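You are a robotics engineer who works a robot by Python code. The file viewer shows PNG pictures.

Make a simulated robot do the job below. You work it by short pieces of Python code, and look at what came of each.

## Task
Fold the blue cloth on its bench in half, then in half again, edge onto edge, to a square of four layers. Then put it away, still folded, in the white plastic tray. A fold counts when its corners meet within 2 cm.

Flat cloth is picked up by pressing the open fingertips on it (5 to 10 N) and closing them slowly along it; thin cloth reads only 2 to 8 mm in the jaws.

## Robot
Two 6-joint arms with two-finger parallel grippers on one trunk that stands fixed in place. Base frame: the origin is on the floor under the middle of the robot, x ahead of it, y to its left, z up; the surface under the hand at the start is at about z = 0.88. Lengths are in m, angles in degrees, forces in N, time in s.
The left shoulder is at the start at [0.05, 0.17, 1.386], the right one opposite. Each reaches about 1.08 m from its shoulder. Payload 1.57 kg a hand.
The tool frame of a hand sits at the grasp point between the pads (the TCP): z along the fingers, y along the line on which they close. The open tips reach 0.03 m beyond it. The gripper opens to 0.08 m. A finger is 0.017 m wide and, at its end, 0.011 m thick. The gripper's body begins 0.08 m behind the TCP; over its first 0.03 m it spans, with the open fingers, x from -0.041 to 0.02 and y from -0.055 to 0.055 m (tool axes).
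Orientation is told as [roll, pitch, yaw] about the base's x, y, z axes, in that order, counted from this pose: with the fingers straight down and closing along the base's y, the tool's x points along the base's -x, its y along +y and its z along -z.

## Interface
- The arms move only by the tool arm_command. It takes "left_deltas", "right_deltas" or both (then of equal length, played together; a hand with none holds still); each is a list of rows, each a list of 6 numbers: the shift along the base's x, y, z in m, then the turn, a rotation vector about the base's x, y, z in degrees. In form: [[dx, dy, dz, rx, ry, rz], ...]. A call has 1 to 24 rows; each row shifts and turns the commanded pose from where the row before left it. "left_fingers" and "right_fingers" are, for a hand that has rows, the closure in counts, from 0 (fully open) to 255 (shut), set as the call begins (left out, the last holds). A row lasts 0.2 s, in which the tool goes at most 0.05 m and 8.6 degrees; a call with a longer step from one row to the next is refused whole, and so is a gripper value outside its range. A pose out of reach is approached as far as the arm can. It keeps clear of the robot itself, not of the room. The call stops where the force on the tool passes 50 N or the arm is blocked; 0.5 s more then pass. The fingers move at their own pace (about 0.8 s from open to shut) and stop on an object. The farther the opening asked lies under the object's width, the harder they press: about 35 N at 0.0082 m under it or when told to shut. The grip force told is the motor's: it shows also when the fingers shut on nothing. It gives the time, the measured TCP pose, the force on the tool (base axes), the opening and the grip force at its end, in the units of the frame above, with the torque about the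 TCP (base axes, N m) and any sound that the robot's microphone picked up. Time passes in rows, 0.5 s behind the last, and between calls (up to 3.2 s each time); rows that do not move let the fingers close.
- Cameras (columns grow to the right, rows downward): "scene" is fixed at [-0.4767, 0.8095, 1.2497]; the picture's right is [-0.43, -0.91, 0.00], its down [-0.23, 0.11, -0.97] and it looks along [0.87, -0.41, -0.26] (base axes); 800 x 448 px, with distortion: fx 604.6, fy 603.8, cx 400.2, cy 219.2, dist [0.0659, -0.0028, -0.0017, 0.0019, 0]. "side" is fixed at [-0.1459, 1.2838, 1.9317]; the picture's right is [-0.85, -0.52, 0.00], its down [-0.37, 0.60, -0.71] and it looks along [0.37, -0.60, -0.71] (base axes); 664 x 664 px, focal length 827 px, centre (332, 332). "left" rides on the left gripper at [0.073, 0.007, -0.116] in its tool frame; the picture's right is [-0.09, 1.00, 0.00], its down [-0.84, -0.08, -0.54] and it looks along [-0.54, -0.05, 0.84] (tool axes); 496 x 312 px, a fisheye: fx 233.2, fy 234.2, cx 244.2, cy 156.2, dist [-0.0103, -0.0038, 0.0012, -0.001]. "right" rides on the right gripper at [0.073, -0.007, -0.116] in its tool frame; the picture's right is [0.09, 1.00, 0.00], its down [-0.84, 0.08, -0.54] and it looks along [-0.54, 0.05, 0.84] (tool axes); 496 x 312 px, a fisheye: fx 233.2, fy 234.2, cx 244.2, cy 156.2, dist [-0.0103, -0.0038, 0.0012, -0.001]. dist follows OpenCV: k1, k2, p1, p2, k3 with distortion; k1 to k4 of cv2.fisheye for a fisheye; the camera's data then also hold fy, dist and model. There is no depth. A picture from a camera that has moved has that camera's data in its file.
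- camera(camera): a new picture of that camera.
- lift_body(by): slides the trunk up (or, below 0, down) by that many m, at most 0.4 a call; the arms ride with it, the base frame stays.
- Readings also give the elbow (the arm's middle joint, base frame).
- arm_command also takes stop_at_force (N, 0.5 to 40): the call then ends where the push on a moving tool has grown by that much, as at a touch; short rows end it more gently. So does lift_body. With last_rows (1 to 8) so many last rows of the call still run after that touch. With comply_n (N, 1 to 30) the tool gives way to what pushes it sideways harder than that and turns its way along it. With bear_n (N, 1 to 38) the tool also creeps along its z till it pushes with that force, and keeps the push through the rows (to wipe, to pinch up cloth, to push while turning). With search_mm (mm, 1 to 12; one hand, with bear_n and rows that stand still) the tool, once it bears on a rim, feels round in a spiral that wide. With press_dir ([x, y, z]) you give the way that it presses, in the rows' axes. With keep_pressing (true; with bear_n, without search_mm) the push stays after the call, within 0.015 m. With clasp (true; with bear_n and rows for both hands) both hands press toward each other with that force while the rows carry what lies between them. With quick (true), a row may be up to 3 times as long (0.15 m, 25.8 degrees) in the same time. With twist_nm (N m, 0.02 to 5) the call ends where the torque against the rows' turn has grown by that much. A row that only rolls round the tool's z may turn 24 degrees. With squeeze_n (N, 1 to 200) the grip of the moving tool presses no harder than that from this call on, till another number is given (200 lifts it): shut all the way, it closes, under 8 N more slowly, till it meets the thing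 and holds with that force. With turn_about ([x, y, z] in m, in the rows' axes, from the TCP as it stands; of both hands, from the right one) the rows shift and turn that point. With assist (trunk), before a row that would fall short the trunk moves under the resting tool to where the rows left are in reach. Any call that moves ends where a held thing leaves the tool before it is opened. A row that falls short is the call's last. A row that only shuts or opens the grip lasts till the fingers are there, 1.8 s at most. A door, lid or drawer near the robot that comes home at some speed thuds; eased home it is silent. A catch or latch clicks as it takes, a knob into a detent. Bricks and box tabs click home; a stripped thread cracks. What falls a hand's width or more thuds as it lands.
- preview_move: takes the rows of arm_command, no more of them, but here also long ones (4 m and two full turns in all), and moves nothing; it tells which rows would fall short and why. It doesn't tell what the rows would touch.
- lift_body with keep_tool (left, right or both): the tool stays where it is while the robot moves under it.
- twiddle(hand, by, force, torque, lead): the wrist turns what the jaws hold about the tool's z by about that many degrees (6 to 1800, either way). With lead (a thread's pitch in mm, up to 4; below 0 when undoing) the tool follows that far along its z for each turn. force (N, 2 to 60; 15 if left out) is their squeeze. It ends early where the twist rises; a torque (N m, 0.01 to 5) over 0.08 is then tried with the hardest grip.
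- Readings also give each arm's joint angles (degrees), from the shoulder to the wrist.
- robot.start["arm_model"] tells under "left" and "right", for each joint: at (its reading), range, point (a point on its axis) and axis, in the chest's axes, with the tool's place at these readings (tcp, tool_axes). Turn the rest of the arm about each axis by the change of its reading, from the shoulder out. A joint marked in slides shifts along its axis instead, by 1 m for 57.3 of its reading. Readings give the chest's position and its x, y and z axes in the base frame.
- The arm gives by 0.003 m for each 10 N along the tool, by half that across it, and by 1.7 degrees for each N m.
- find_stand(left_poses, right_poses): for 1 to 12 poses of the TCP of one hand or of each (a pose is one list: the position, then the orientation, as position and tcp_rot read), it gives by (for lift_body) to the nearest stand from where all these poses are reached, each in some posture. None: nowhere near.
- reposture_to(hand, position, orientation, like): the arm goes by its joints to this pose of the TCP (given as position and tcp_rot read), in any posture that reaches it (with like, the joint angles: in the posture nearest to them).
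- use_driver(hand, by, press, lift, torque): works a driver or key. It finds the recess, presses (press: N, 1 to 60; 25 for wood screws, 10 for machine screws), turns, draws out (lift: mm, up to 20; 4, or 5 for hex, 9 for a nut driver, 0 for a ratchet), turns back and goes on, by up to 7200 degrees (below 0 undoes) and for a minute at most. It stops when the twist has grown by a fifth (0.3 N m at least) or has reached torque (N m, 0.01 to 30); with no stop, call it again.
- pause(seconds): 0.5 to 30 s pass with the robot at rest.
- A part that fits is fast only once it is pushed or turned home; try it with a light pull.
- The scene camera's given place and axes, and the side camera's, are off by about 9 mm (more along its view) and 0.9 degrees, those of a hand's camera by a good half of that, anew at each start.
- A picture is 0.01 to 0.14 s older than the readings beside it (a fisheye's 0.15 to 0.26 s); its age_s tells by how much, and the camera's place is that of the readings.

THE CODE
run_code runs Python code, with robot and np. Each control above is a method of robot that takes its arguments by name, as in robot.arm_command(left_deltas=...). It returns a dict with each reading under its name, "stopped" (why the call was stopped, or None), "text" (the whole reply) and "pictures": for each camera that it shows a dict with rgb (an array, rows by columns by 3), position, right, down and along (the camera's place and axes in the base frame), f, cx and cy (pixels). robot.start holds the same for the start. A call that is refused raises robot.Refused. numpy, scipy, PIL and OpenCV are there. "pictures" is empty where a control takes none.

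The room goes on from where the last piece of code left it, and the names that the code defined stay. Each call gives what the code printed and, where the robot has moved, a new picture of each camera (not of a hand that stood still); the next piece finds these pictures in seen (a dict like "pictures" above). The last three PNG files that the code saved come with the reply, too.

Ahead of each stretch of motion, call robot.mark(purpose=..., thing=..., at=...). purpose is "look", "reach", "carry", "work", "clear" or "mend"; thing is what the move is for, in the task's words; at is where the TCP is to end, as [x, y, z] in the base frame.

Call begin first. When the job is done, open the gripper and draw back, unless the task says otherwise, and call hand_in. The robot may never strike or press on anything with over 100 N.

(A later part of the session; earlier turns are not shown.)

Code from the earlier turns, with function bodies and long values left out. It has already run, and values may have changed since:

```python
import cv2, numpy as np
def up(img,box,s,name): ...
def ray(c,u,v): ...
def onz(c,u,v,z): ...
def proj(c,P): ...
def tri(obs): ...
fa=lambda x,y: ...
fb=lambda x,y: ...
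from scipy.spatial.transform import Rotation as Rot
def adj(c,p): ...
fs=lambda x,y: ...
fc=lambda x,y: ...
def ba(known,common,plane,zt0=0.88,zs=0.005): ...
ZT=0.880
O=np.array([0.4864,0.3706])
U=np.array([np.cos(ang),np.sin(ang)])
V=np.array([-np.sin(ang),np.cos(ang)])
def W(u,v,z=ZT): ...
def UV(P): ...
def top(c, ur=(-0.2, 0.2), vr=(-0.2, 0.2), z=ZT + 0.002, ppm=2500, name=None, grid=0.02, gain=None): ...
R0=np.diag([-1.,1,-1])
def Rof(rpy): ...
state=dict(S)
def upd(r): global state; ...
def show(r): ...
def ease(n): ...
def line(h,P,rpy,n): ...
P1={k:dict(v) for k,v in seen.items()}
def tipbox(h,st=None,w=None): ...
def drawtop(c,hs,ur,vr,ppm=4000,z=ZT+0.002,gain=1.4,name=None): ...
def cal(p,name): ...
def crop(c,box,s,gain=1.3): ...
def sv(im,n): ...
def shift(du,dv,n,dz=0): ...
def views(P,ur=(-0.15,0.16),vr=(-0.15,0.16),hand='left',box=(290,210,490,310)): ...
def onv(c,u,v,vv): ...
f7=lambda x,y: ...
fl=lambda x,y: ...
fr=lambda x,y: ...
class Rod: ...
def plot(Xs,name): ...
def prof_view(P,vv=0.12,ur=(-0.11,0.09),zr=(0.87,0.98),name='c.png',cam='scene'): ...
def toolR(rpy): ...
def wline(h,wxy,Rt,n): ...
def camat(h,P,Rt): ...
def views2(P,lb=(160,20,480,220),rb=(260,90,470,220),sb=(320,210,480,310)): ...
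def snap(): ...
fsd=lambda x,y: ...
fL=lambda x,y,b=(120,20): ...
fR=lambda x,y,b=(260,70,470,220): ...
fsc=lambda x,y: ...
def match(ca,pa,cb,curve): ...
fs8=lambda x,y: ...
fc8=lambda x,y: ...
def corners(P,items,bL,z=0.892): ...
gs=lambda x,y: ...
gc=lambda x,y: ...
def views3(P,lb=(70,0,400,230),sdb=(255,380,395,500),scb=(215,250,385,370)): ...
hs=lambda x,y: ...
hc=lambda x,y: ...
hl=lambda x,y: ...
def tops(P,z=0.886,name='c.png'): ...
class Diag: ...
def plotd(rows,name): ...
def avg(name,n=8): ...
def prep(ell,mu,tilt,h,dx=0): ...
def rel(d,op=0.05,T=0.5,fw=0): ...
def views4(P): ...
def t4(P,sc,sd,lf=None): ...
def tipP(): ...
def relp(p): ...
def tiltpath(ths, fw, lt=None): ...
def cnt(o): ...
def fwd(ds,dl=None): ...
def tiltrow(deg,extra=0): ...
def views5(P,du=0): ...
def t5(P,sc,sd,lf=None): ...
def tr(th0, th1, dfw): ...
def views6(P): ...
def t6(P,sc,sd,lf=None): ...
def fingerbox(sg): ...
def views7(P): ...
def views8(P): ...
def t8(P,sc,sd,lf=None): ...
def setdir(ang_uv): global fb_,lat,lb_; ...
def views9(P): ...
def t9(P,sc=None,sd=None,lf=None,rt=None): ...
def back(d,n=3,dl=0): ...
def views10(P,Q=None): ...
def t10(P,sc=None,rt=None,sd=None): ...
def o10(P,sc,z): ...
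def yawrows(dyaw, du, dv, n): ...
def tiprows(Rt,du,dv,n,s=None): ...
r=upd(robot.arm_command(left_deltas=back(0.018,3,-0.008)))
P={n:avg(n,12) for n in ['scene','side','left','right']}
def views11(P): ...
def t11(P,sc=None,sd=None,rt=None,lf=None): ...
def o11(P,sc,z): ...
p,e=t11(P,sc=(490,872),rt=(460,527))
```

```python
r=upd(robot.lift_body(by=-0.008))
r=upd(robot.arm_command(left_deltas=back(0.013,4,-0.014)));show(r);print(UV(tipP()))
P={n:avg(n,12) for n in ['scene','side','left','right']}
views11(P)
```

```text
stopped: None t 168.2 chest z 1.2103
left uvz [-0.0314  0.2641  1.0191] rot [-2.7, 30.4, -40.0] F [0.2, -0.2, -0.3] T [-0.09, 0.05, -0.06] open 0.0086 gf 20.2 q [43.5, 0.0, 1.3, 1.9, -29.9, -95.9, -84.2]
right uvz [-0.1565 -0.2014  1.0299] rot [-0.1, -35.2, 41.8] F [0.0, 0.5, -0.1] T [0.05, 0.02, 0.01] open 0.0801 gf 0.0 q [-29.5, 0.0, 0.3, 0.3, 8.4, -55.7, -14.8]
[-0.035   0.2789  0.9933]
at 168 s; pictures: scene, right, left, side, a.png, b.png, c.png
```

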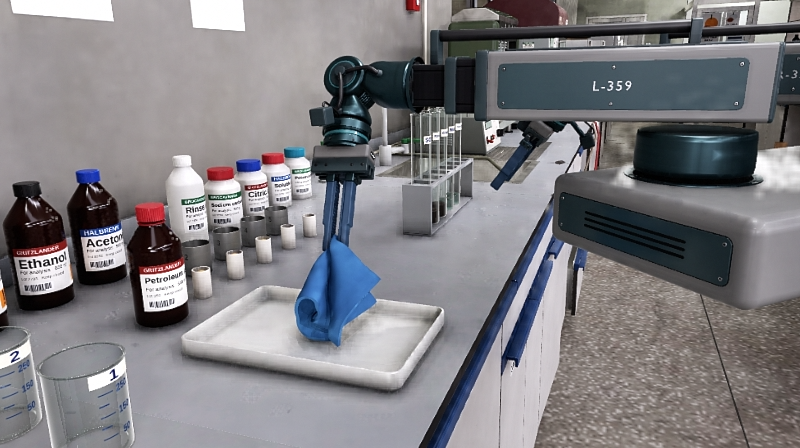

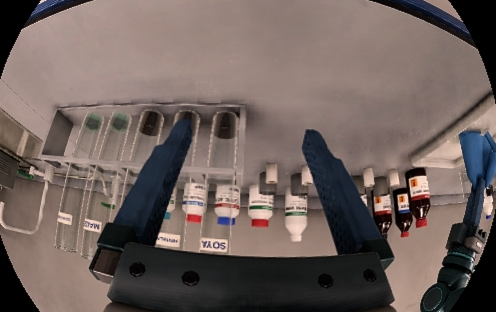

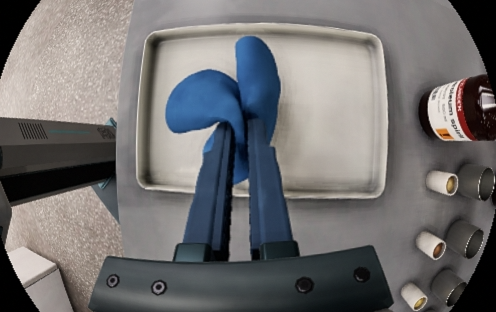

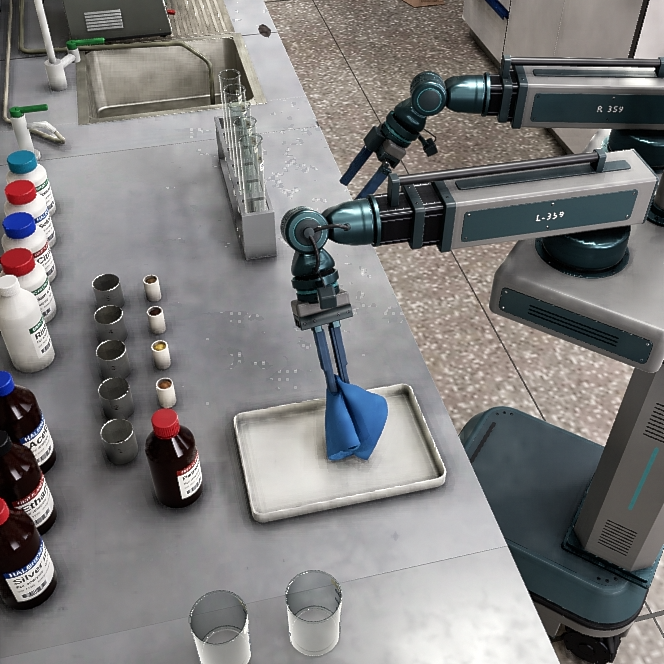

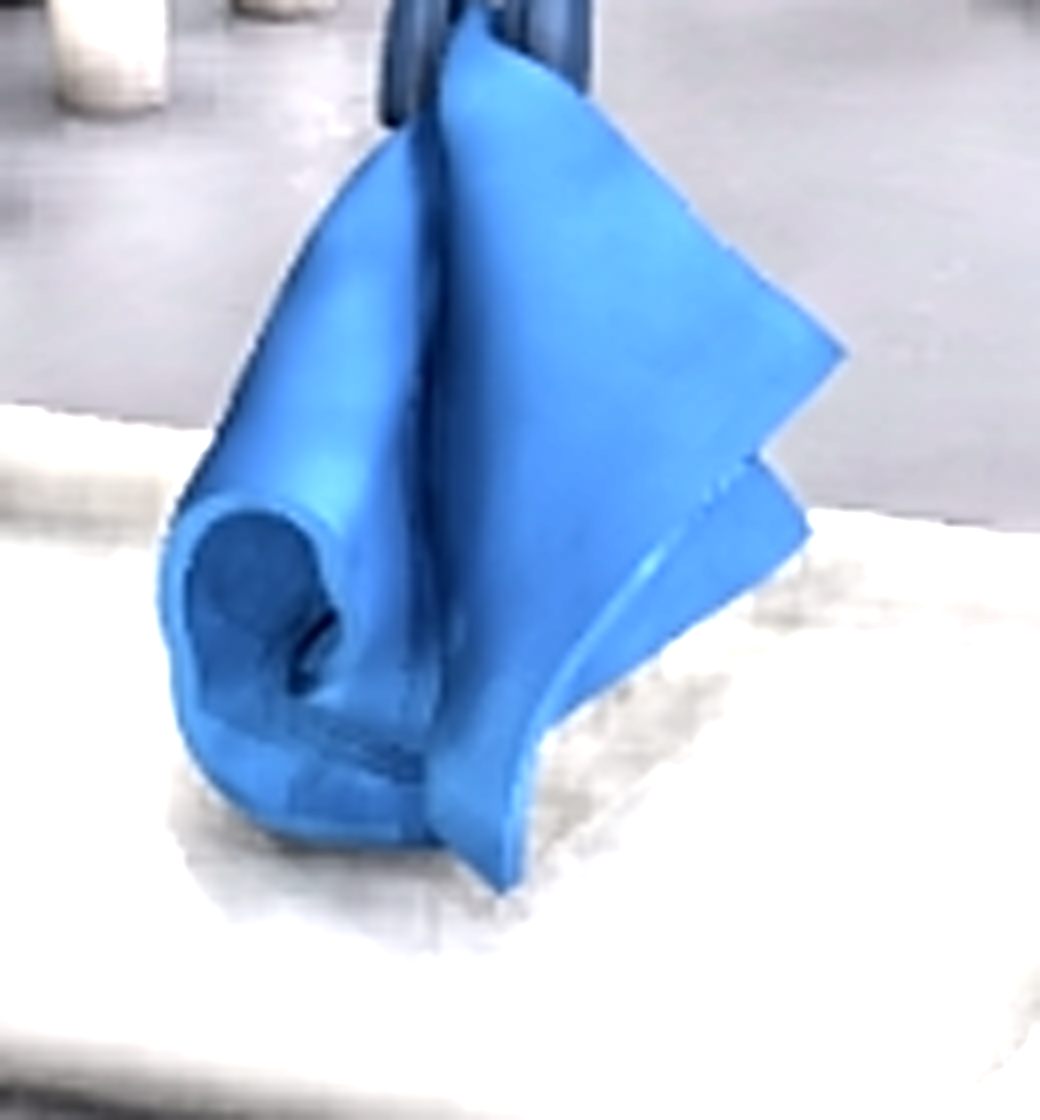

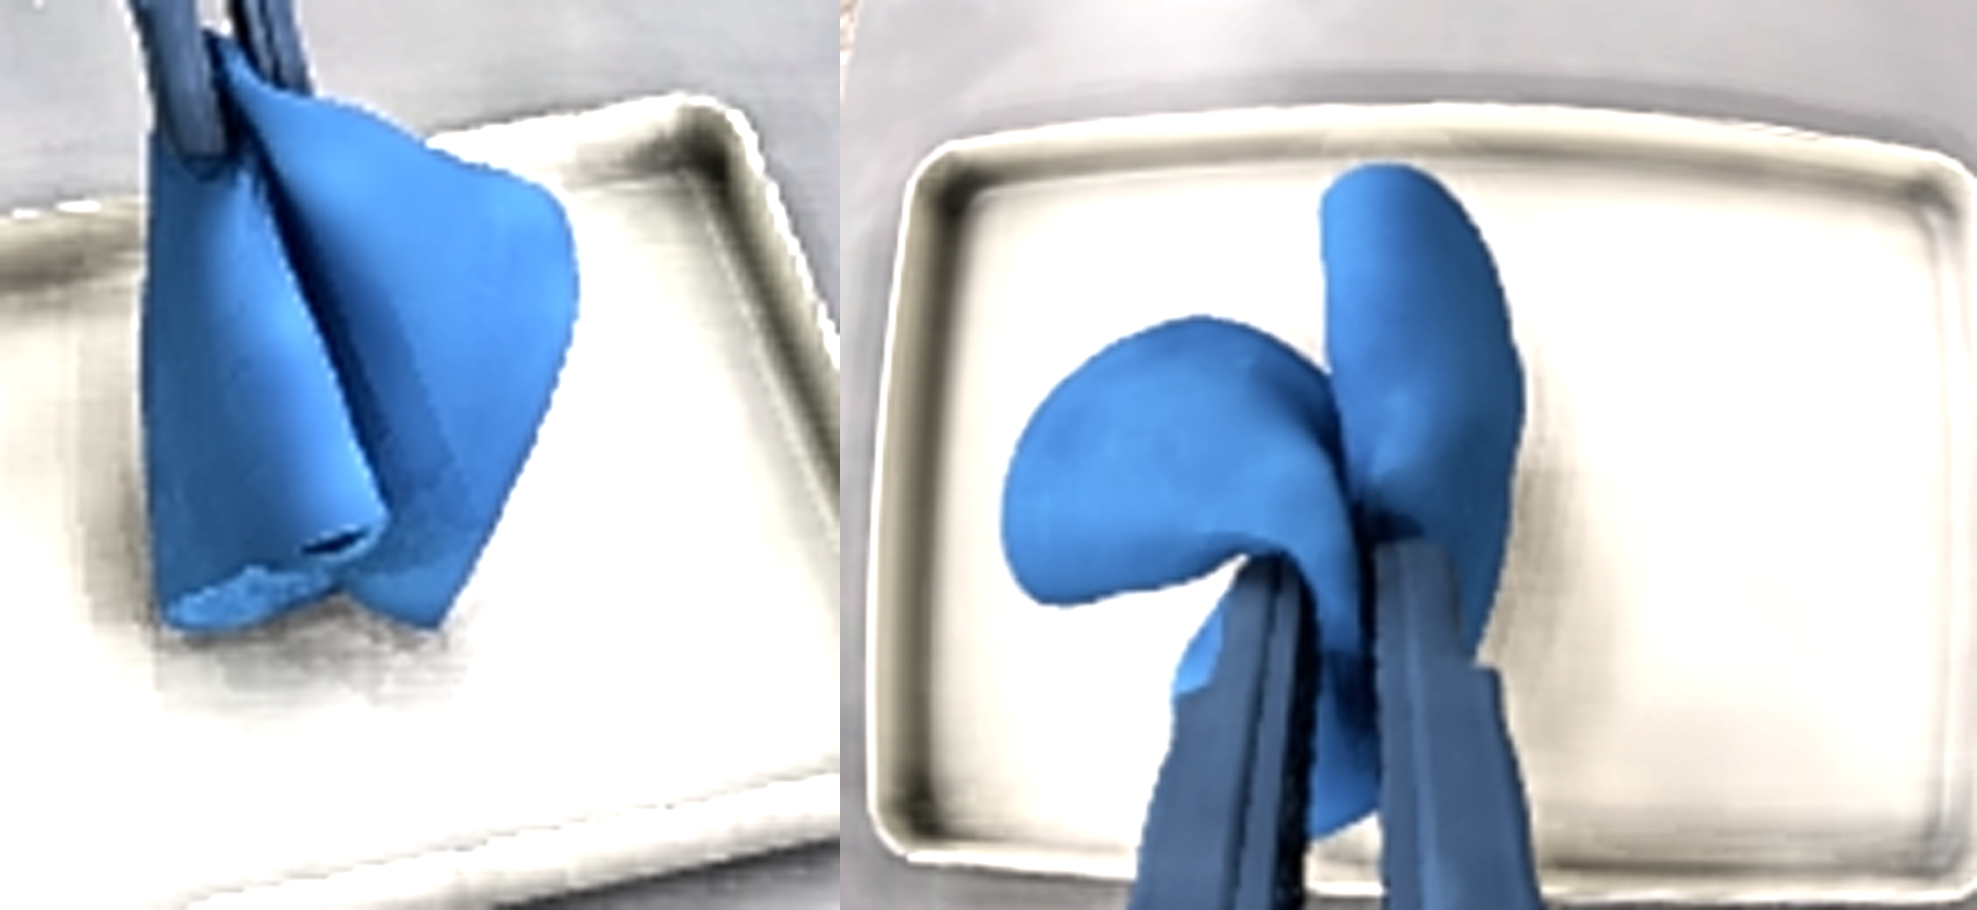

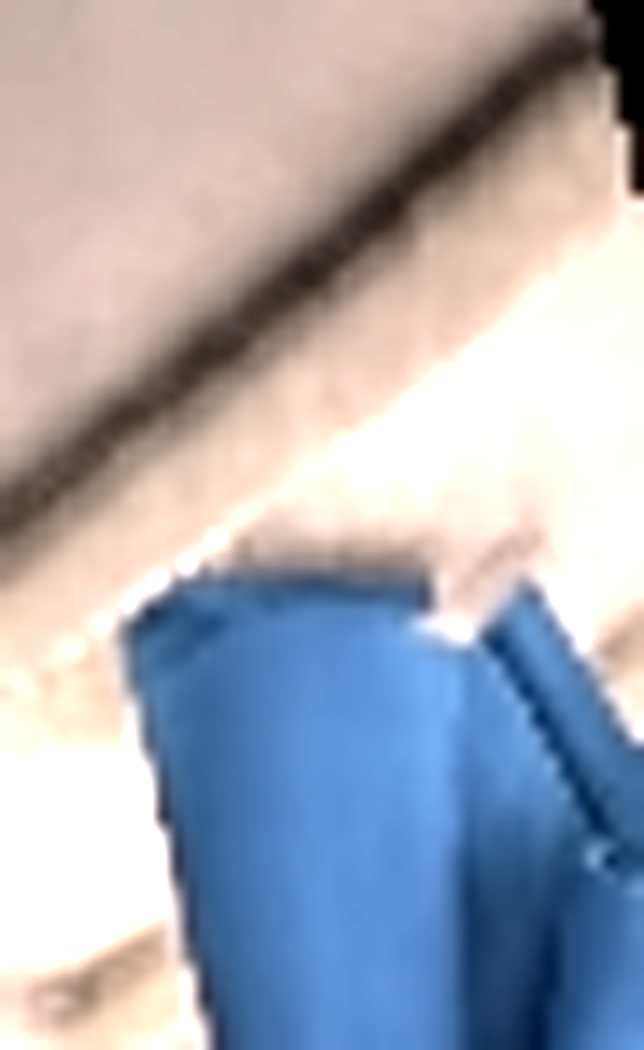

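```python
p,e=t11(P,sc=(503,893),sd=(438,628),rt=(527,578));print('c3',UV(p),relp(p),e)
def or11(P,rt,z): return onz(P['right'],450+rt[0]/14-0.46,90+rt[1]/14-0.46,z)
for z in (0.885,0.887):
    p=or11(P,(432,590),z);print('c1',UV(p),relp(p))
for sc in [(300,835),(400,842),(440,842),(490,842)]:print(UV(o11(P,sc,0.885)))
for z in (0.895,0.9,0.905):
    p=or11(P,(482,635),z);print('c4',UV(p),relp(p))
P={n:avg(n,30) for n in ['scene','right']}|{n:avg(n,12) for n in ['side','left']}
im=crop(P['scene'],(290,290,360,355),16,1.0).astype(float)
g=np.clip((im[...,2]-70)*2.2,0,255).astype(np.uint8)
sv(g,'a.png')
im=crop(P['right'],(456,122,496,160),26,1.0).astype(float)
sv(np.clip((im[...,2]-30)*2.4,0,255).astype(np.uint8),'c.png')
```

```text
c3 [-0.0708  0.3411  0.889 ] [ 0.0461  0.0551 -0.1042] [0.0007, 0.0006, 0.0008]
c1 [-0.0536  0.3322  0.885 ] [ 0.0276  0.0492 -0.1083]
c1 [-0.0559  0.3268  0.887 ] [ 0.0289  0.0435 -0.1063]
[-0.0258  0.33    0.885 ]
[-0.0427  0.3259  0.885 ]
[-0.0489  0.3234  0.885 ]
[-0.0566  0.3203  0.885 ]
c4 [-0.0592  0.3363  0.895 ] [ 0.0337  0.0523 -0.0983]
c4 [-0.0651  0.3219  0.9   ] [ 0.0371  0.0371 -0.0933]
c4 [-0.071   0.3075  0.905 ] [ 0.0404  0.0219 -0.0883]
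at 168 s; pictures: a.png, c.png
```

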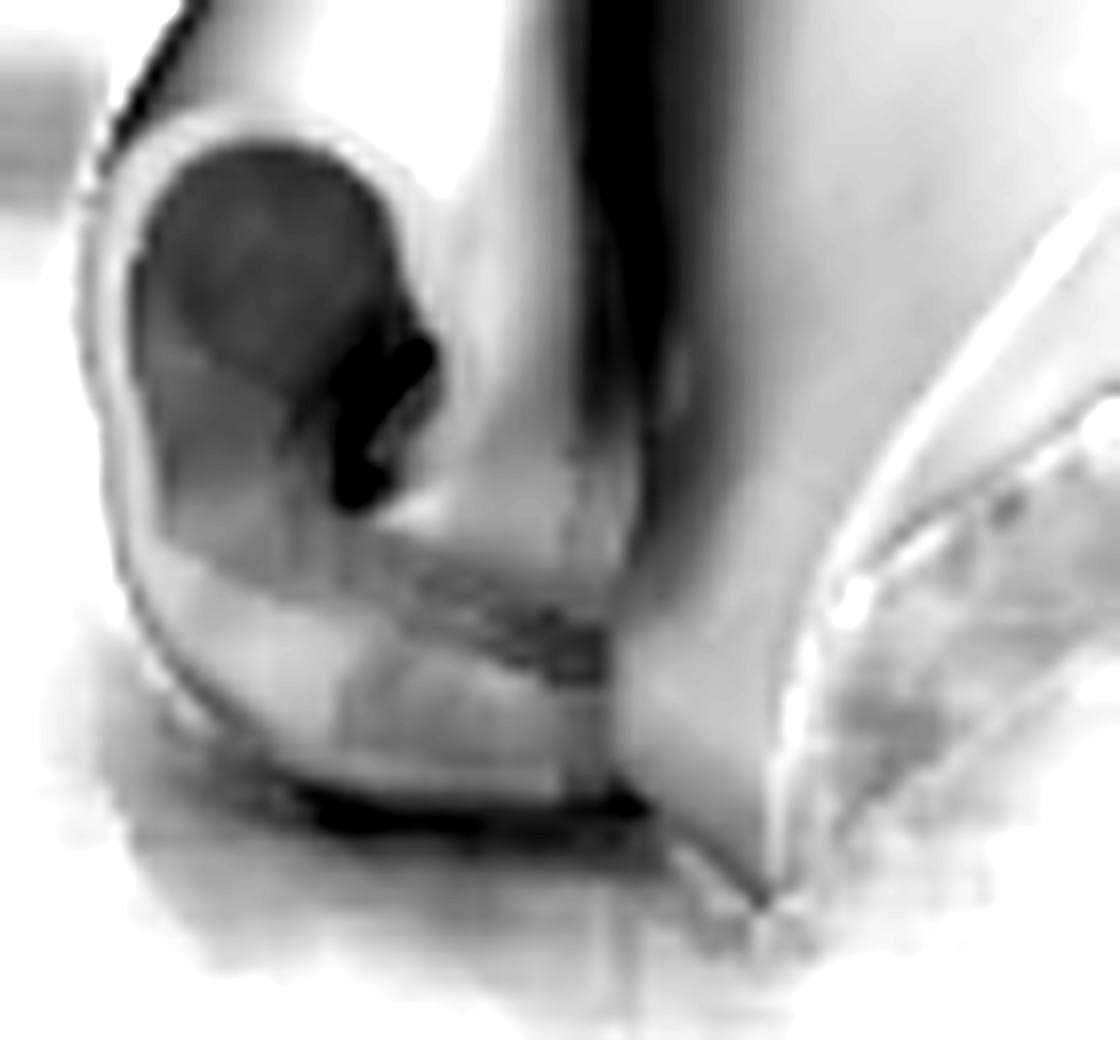

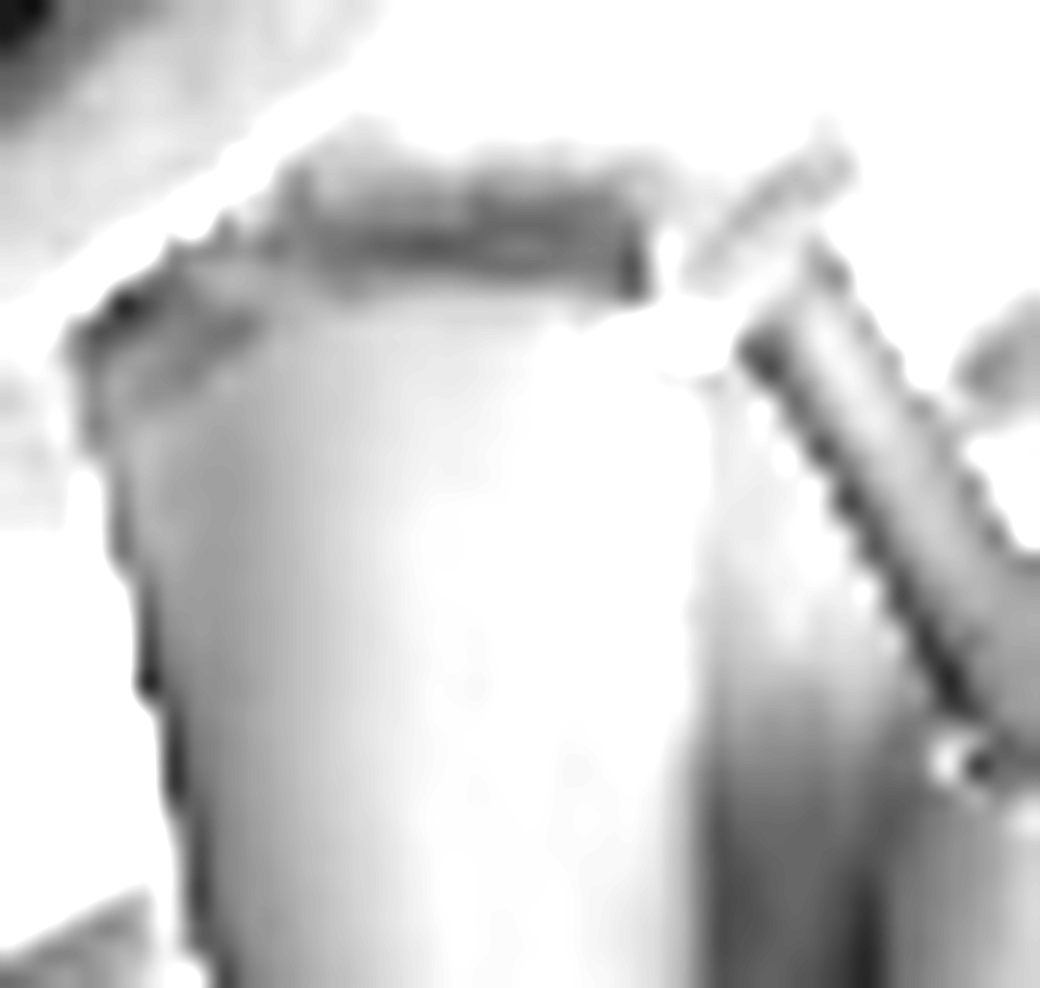

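```python
import types
g=globals()
print([k for k,v in g.items() if isinstance(v,types.FunctionType)])
print([k for k,v in g.items() if not isinstance(v,(types.FunctionType,types.ModuleType)) and not k.startswith('_')])
print(ZT,O,U,V)
```

```text
['up', 'ray', 'onz', 'proj', 'tri', 'fa', 'fb', 'least_squares', 'adj', 'fs', 'fc', 'ba', 'W', 'UV', 'top', 'Rof', 'upd', 'show', 'ease', 'line', 'tipbox', 'drawtop', 'fl', 'fr', 'cal', 'crop', 'sv', 'shift', 'views', 'onv', 'f7', 'plot', 'prof_view', 'toolR', 'wline', 'camat', 'f', 'views2', 'snap', 'fsc', 'fsd', 'fL', 'fR', 'match', 'fs8', 'fc8', 'corners', 'gs', 'gc', 'views3', 'hs', 'hc', 'hl', 'tops', 'plotd', 'avg', 'prep', 'rel', 'views4', 't4', 'tipP', 'relp', 'tiltpath', 'cnt', 'fwd', 'tiltrow', 'views5', 't5', 'tr', 'views6', 't6', 'fingerbox', 'views7', 'views8', 't8', 'setdir', 'views9', 't9', 'back', 'fn', 'views10', 't10', 'o10', 'yawrows', 'tiprows', 'views11', 't11', 'o11', 'or11']
['robot', 'seen', 'S', 'k', 'v', 'sd', 'sc', 'pts', 'a', 'b', 'P', 'Rot', 'L', 'Rr', 'known', 's', 'Q', 'common', 'plane', 'x', 'SD', 'SC', 'ZT', 'O', 'ang', 'U', 'V', 'pv', 'R0', 'state', 'YAW', 'zl', 'zr', 'ld', 'rd', 'nm', 'r', 'P1', 'P2', 'ims', 'h', 'im', 'q', 'Z', 'P3', 'P4', 'P5', 'P6', 'prof', 'Rod', 'N', 'ss', 'X0', 'Xs', 't0', 'ell', 'R', 'Xg', 'muc', 'plan', 'out', 'p', 'P7', 'pr', 's1', 'X1', 'P8', 'Pm', 'P9', 'P10', 'P11', 'phi', 'tilt', 'wv', 'Rt', 'rows', 'Ps', 'c', 't', 'P12', 'P13', 'P14', 'P15', 'P16', 'P17', 'X', 'P18', 'P19', 'cur', 'P20', 'P21', 'P22', 'bL', 'bR', 'C', 'l', 'rr', 's_', 'obs', 'P23', 'P24', 'P25', 'P26', 'P27', 'P28', 'P29', 'P30', 'P31', 'P32', 'P33', 'P34', 'z', 'P35', 'P36', 'Diag', 'mu', 'D0', 'low', 'mid', 'hi', 'tl', 'lab', 'D', 'dx', 'P37', 'P38', 'P39', 'A39', 'd', 'd0', 'gap', 'fb_', 'lb_',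 'p0', 'Rv', 'th', 'wxy', 'P40', 'lat', 'pe', 'P41', 'lf', 'A41', 'P42', 'A42', 'P43', 'P44', 'P45', 'P46', 'P47', 'P48', 'P49', 'lst', 'P50', 'fw', 'P51', 'P52', 'P53', 'A53', 'P54', 'P55', 'P56', 'A56', 'P57', 'T', 'dfw', 'dlt', 'dz', 'P58', 'P59', 'P60', 'P61', 'P62', 'A62', 'rt', 'px', 'o', 'old', 'Rcur', 'zt', 'tipT', 'P63', 'P64', 'A64', 'tg', 'e', 'g', 'Rc', 'sg', 'te']
0.88 [0.4864 0.3706] [0.7501 0.6613] [-0.6613  0.7501]
at 168 s; pictures: none, as the robot has not moved
```

```python
names=[f'P{i}' for i in range(1,65) if f'P{i}' in g and isinstance(g[f'P{i}'],dict)]
tiles=[]
for n_ in names:
    p=g[n_]
    if 'side' not in p or not isinstance(p['side'],dict): continue
    a=p['side']['rgb']
    m=(a[...,2].astype(int)-a[...,0]>70)&(a[...,2]>120);m[:,:120]=0;m[:,460:]=0
    ys,xs=np.nonzero(m)
    if len(xs)<50: continue
    cx,cy=int(np.median(xs)),int(np.median(ys))
    x0=np.clip(cx-100,0,464);y0=np.clip(cy-100,0,464)
    t_=cv2.resize(a[y0:y0+200,x0:x0+200],(320,320),interpolation=cv2.INTER_CUBIC);t_=np.clip(t_*1.25,0,255).astype(np.uint8)
    cv2.putText(t_,n_,(4,20),0,0.7,(255,255,0),2);tiles.append(t_)
print(len(tiles))
def sheet(ts,nc,name):
    while len(ts)%nc: ts=ts+[np.zeros_like(ts[0])]
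    sv(np.vstack([np.hstack(ts[i:i+nc]) for i in range(0,len(ts),nc)]),name)
sheet(tiles[:24],6,'a.png');sheet(tiles[24:48],6,'b.png');sheet(tiles[48:],6,'c.png')
```

```text
64
at 168 s; pictures: a.png, b.png, c.png
```

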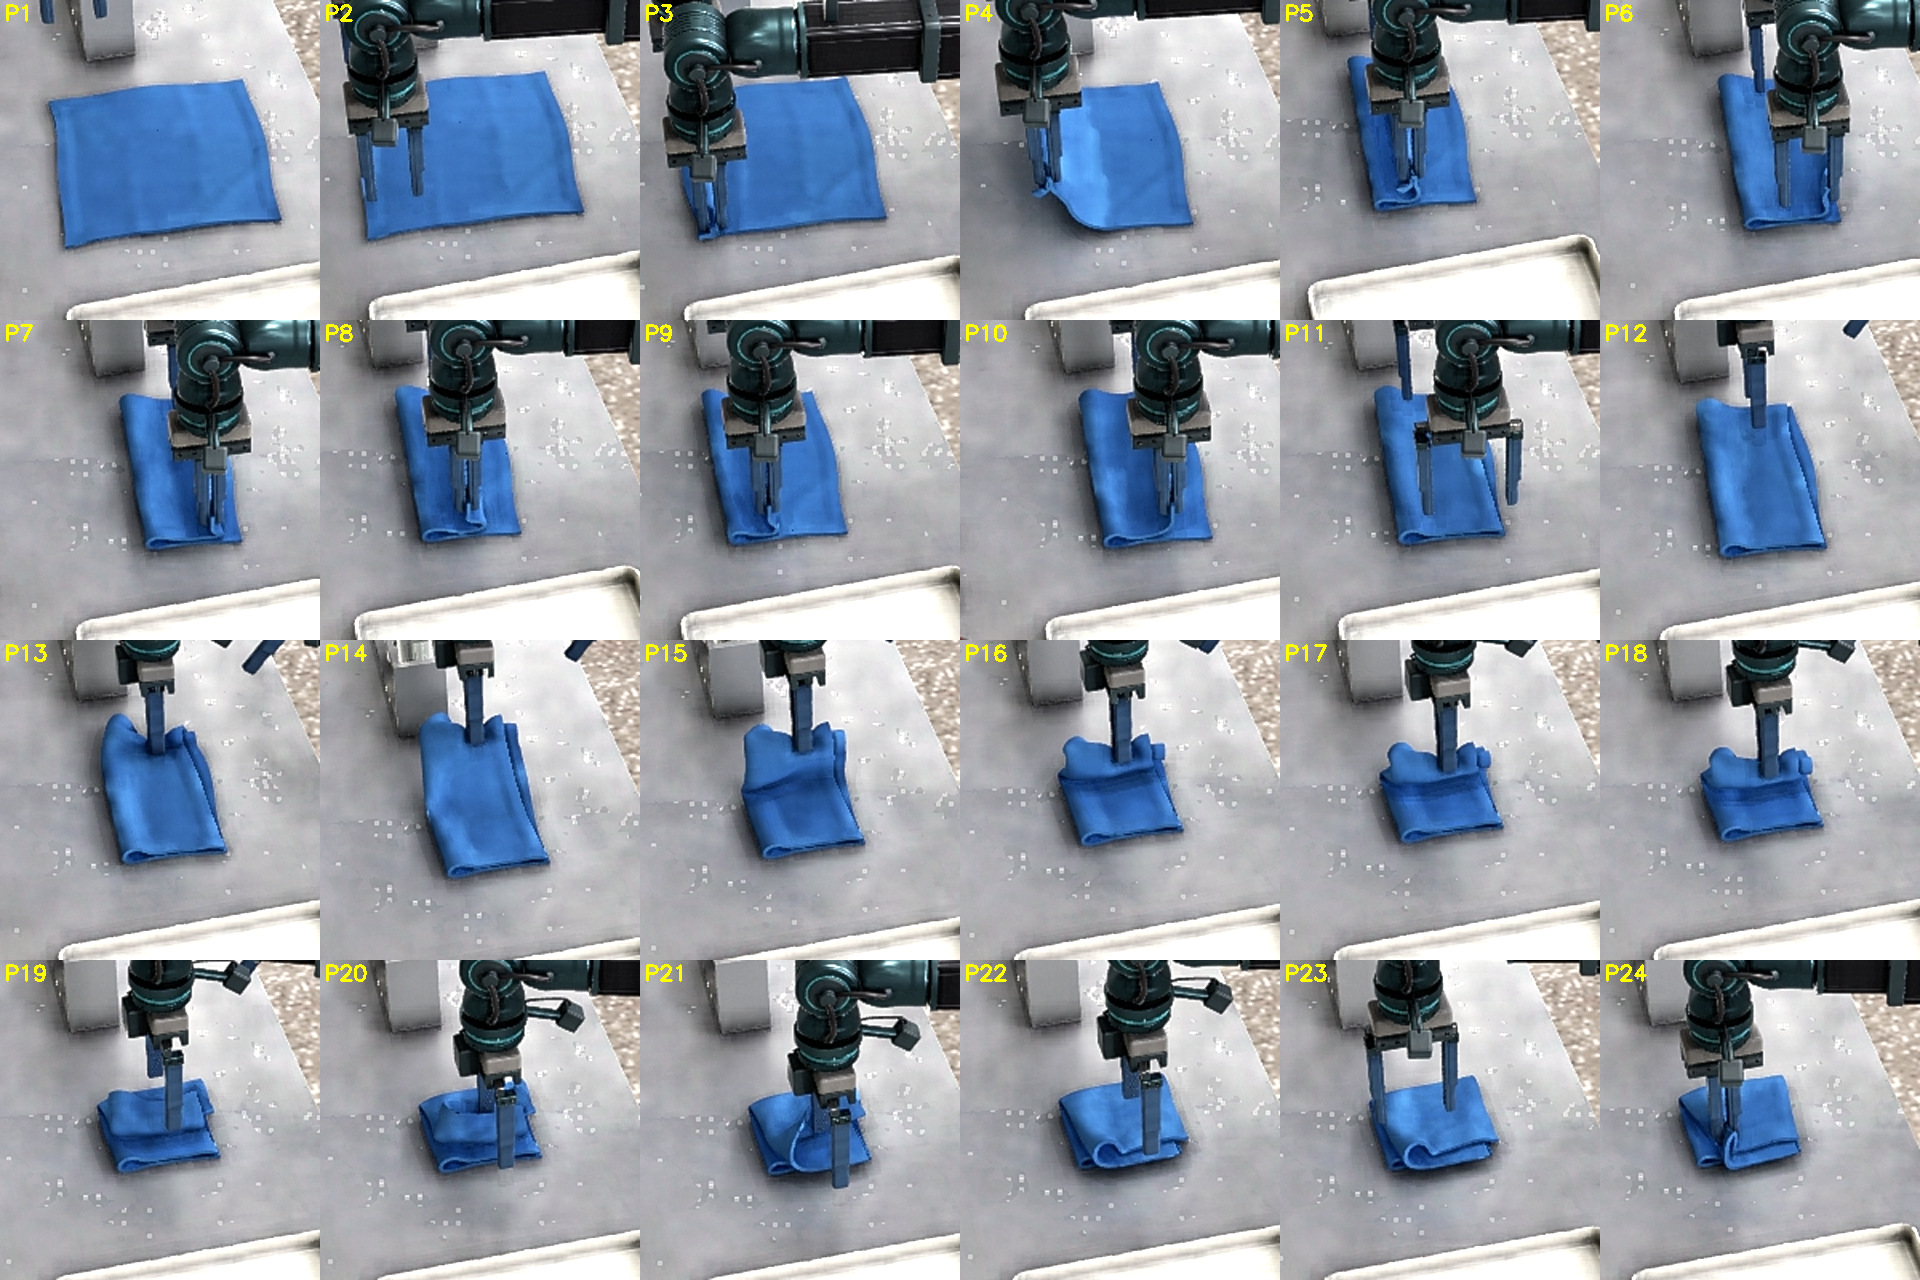

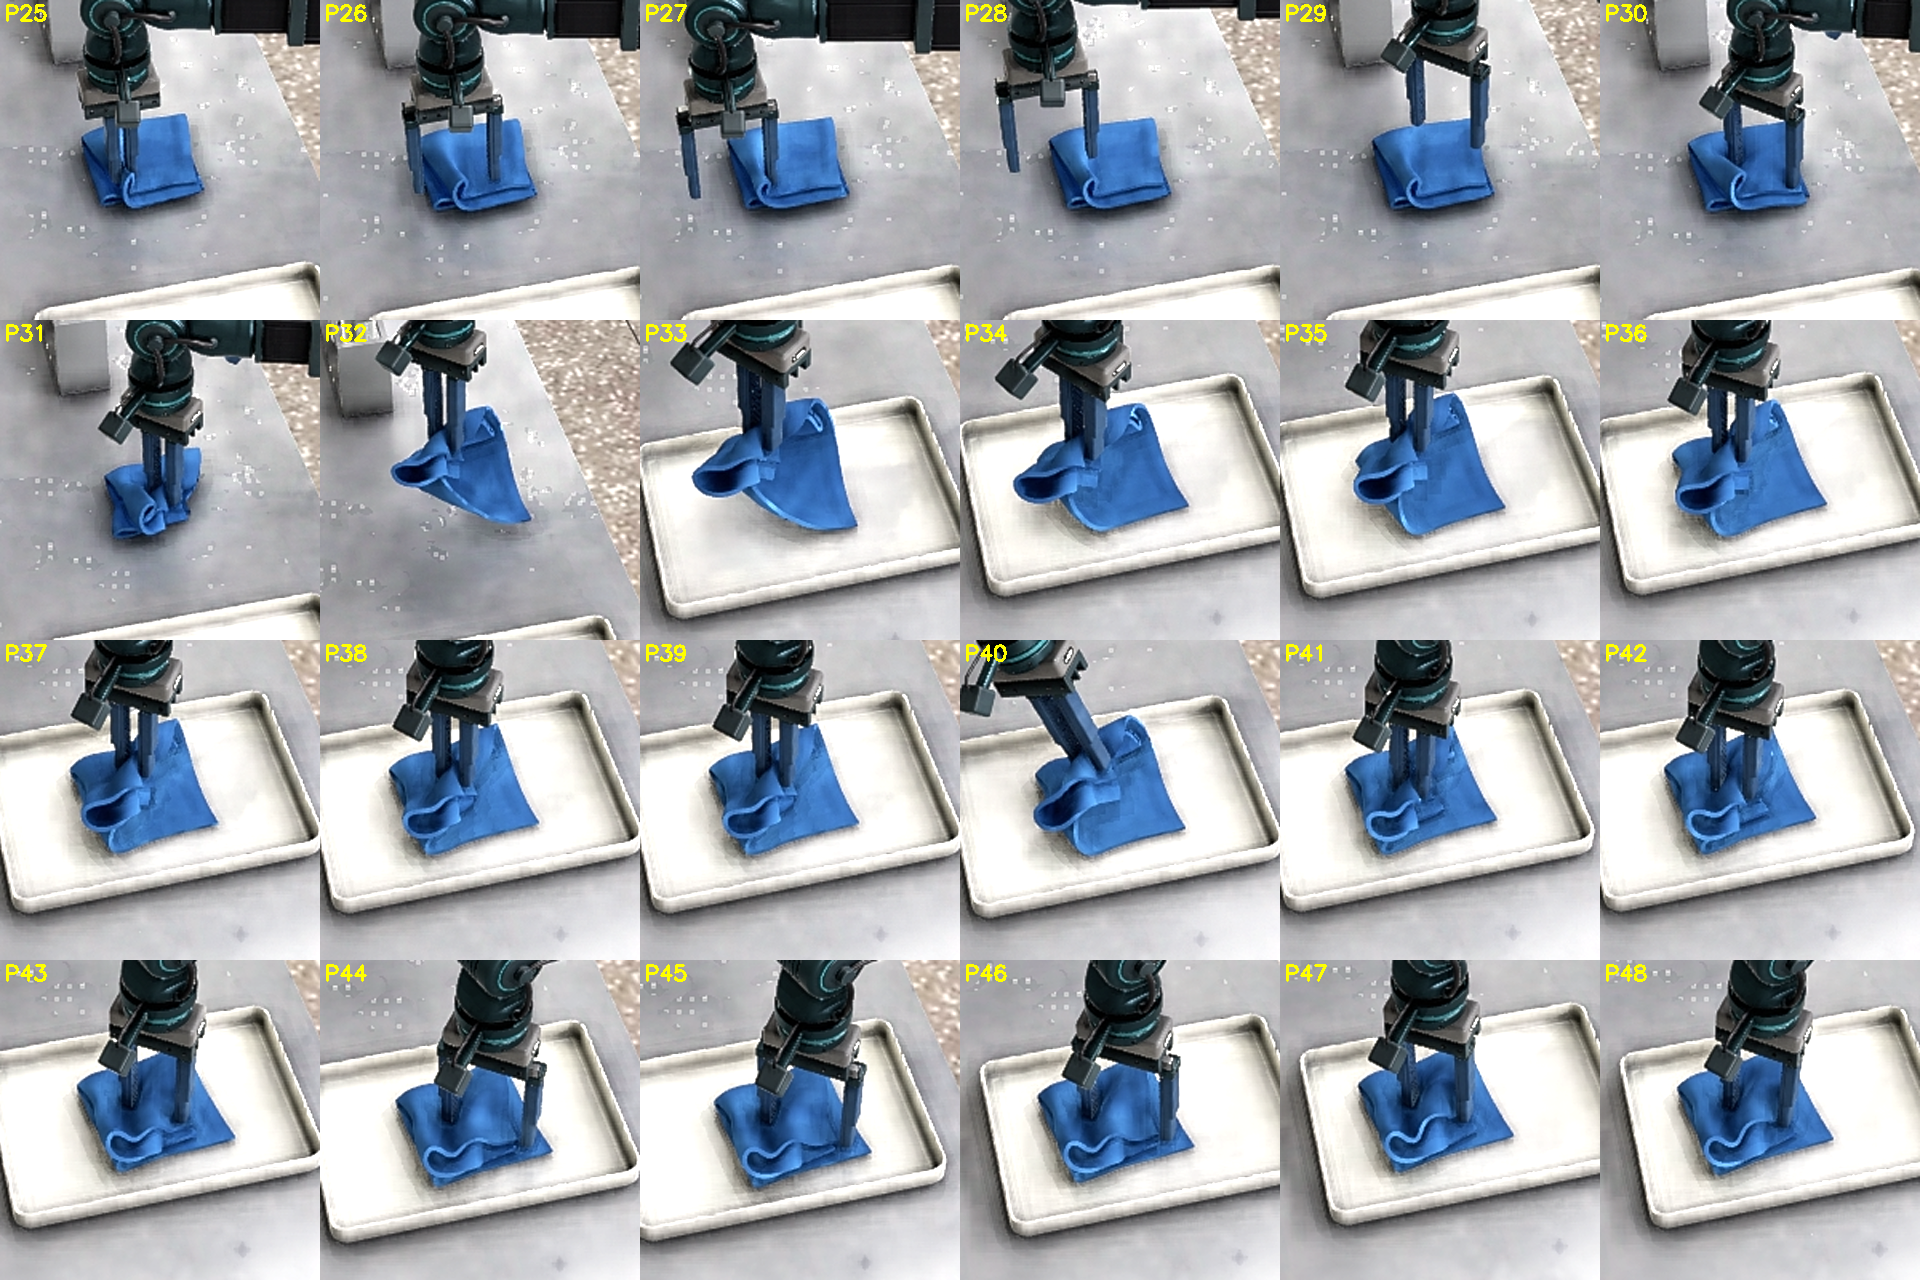

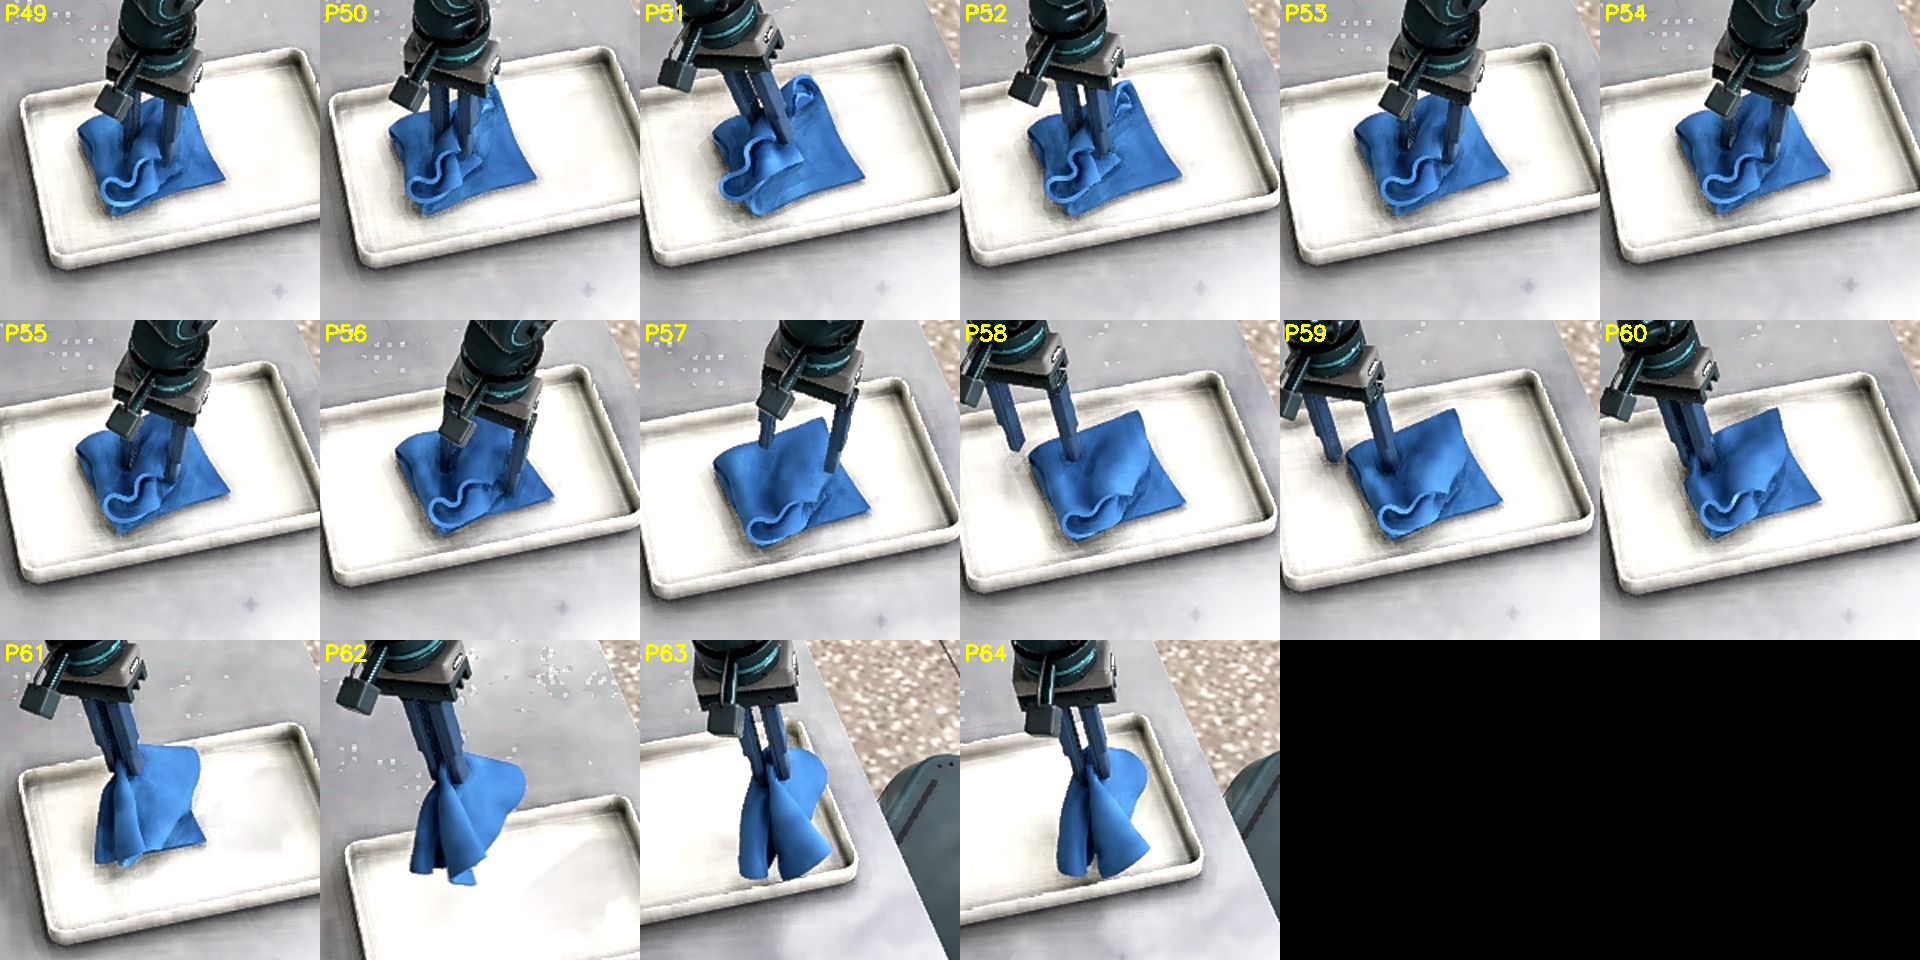

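```python
c_=top(cal(P1,'side'),(-0.26,0.3),(-0.3,0.25),ppm=1700,gain=1.2);sv(c_,'a.png')
robot.mark(purpose="mend",thing="blue cloth",at=[float(x) for x in W(0.06,0.09,1.064)])
r=upd(robot.lift_body(by=0.078));show(r)
def tiprows2(Rt,du,dv,sp,sr,h='left'):
    p0=np.array(state[h+'_position']);r0=Rof(state[h+'_tcp_rot'])
    z0=(r0.as_matrix()@R0)[:,2];w0=p0-0.22*z0;t0=p0+0.03*z0
    rv=(Rt*r0.inv()).as_rotvec();Pp=[];Tt=[]
    for a,k in zip(sp,sr):
        z=((Rot.from_rotvec(rv*k)*r0).as_matrix()@R0)[:,2]
        t=np.array([*(t0[:2]+(du*U+dv*V)*a),w0[2]+0.25*z[2]]);Pp.append(t-0.03*z);Tt.append(UV(t))
    return [list(map(float,[*(Pp[i+1]-Pp[i]),*np.degrees(rv*(sr[i+1]-sr[i]))])) for i in range(len(sp)-1)],np.array(Tt)
t0=UV(tipP());n=14
sr=np.r_[np.zeros(4),ease(10)]
rows,Tt=tiprows2(Rof([0,0,-5]),0.06-t0[0],0.09-t0[1],ease(n),sr)
print(Tt);pv=robot.preview_move(left_deltas=rows)['text'];print(pv)
```

```text
stopped: None t 169.6 chest z 1.2874
left uvz [-0.0311  0.2617  1.0969] rot [-2.7, 30.5, -40.0] F [-0.6, 0.0, 0.0] T [-0.13, 0.04, -0.05] open 0.0086 gf 21.4 q [43.4, 0.0, 1.3, 1.9, -30.0, -96.0, -84.1]
right uvz [-0.1561 -0.1999  1.1058] rot [-0.1, -35.3, 41.8] F [-0.3, 0.3, 0.2] T [-0.04, 0.0, 0.01] open 0.0801 gf 0.2 q [-29.6, 0.0, 0.2, 0.3, 8.4, -55.6, -14.7]
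[[-0.0348  0.2765  1.0711]
 [-0.0308  0.2687  1.0711]
 [-0.0257  0.2586  1.0711]
 [-0.0195  0.2463  1.0711]
 [-0.0123  0.2323  1.0711]
 [-0.0045  0.2168  1.0671]
 [ 0.0039  0.2003  1.0619]
 [ 0.0126  0.1833  1.0561]
 [ 0.0213  0.1662  1.0504]
 [ 0.0297  0.1497  1.0453]
 [ 0.0375  0.1342  1.0413]
 [ 0.0447  0.1202  1.0386]
 [ 0.0509  0.1079  1.037 ]
 [ 0.056   0.0978  1.0364]
 [ 0.06    0.09    1.0362]]
every row is in reach
at 170 s; pictures: scene, right, left, side, a.png
```

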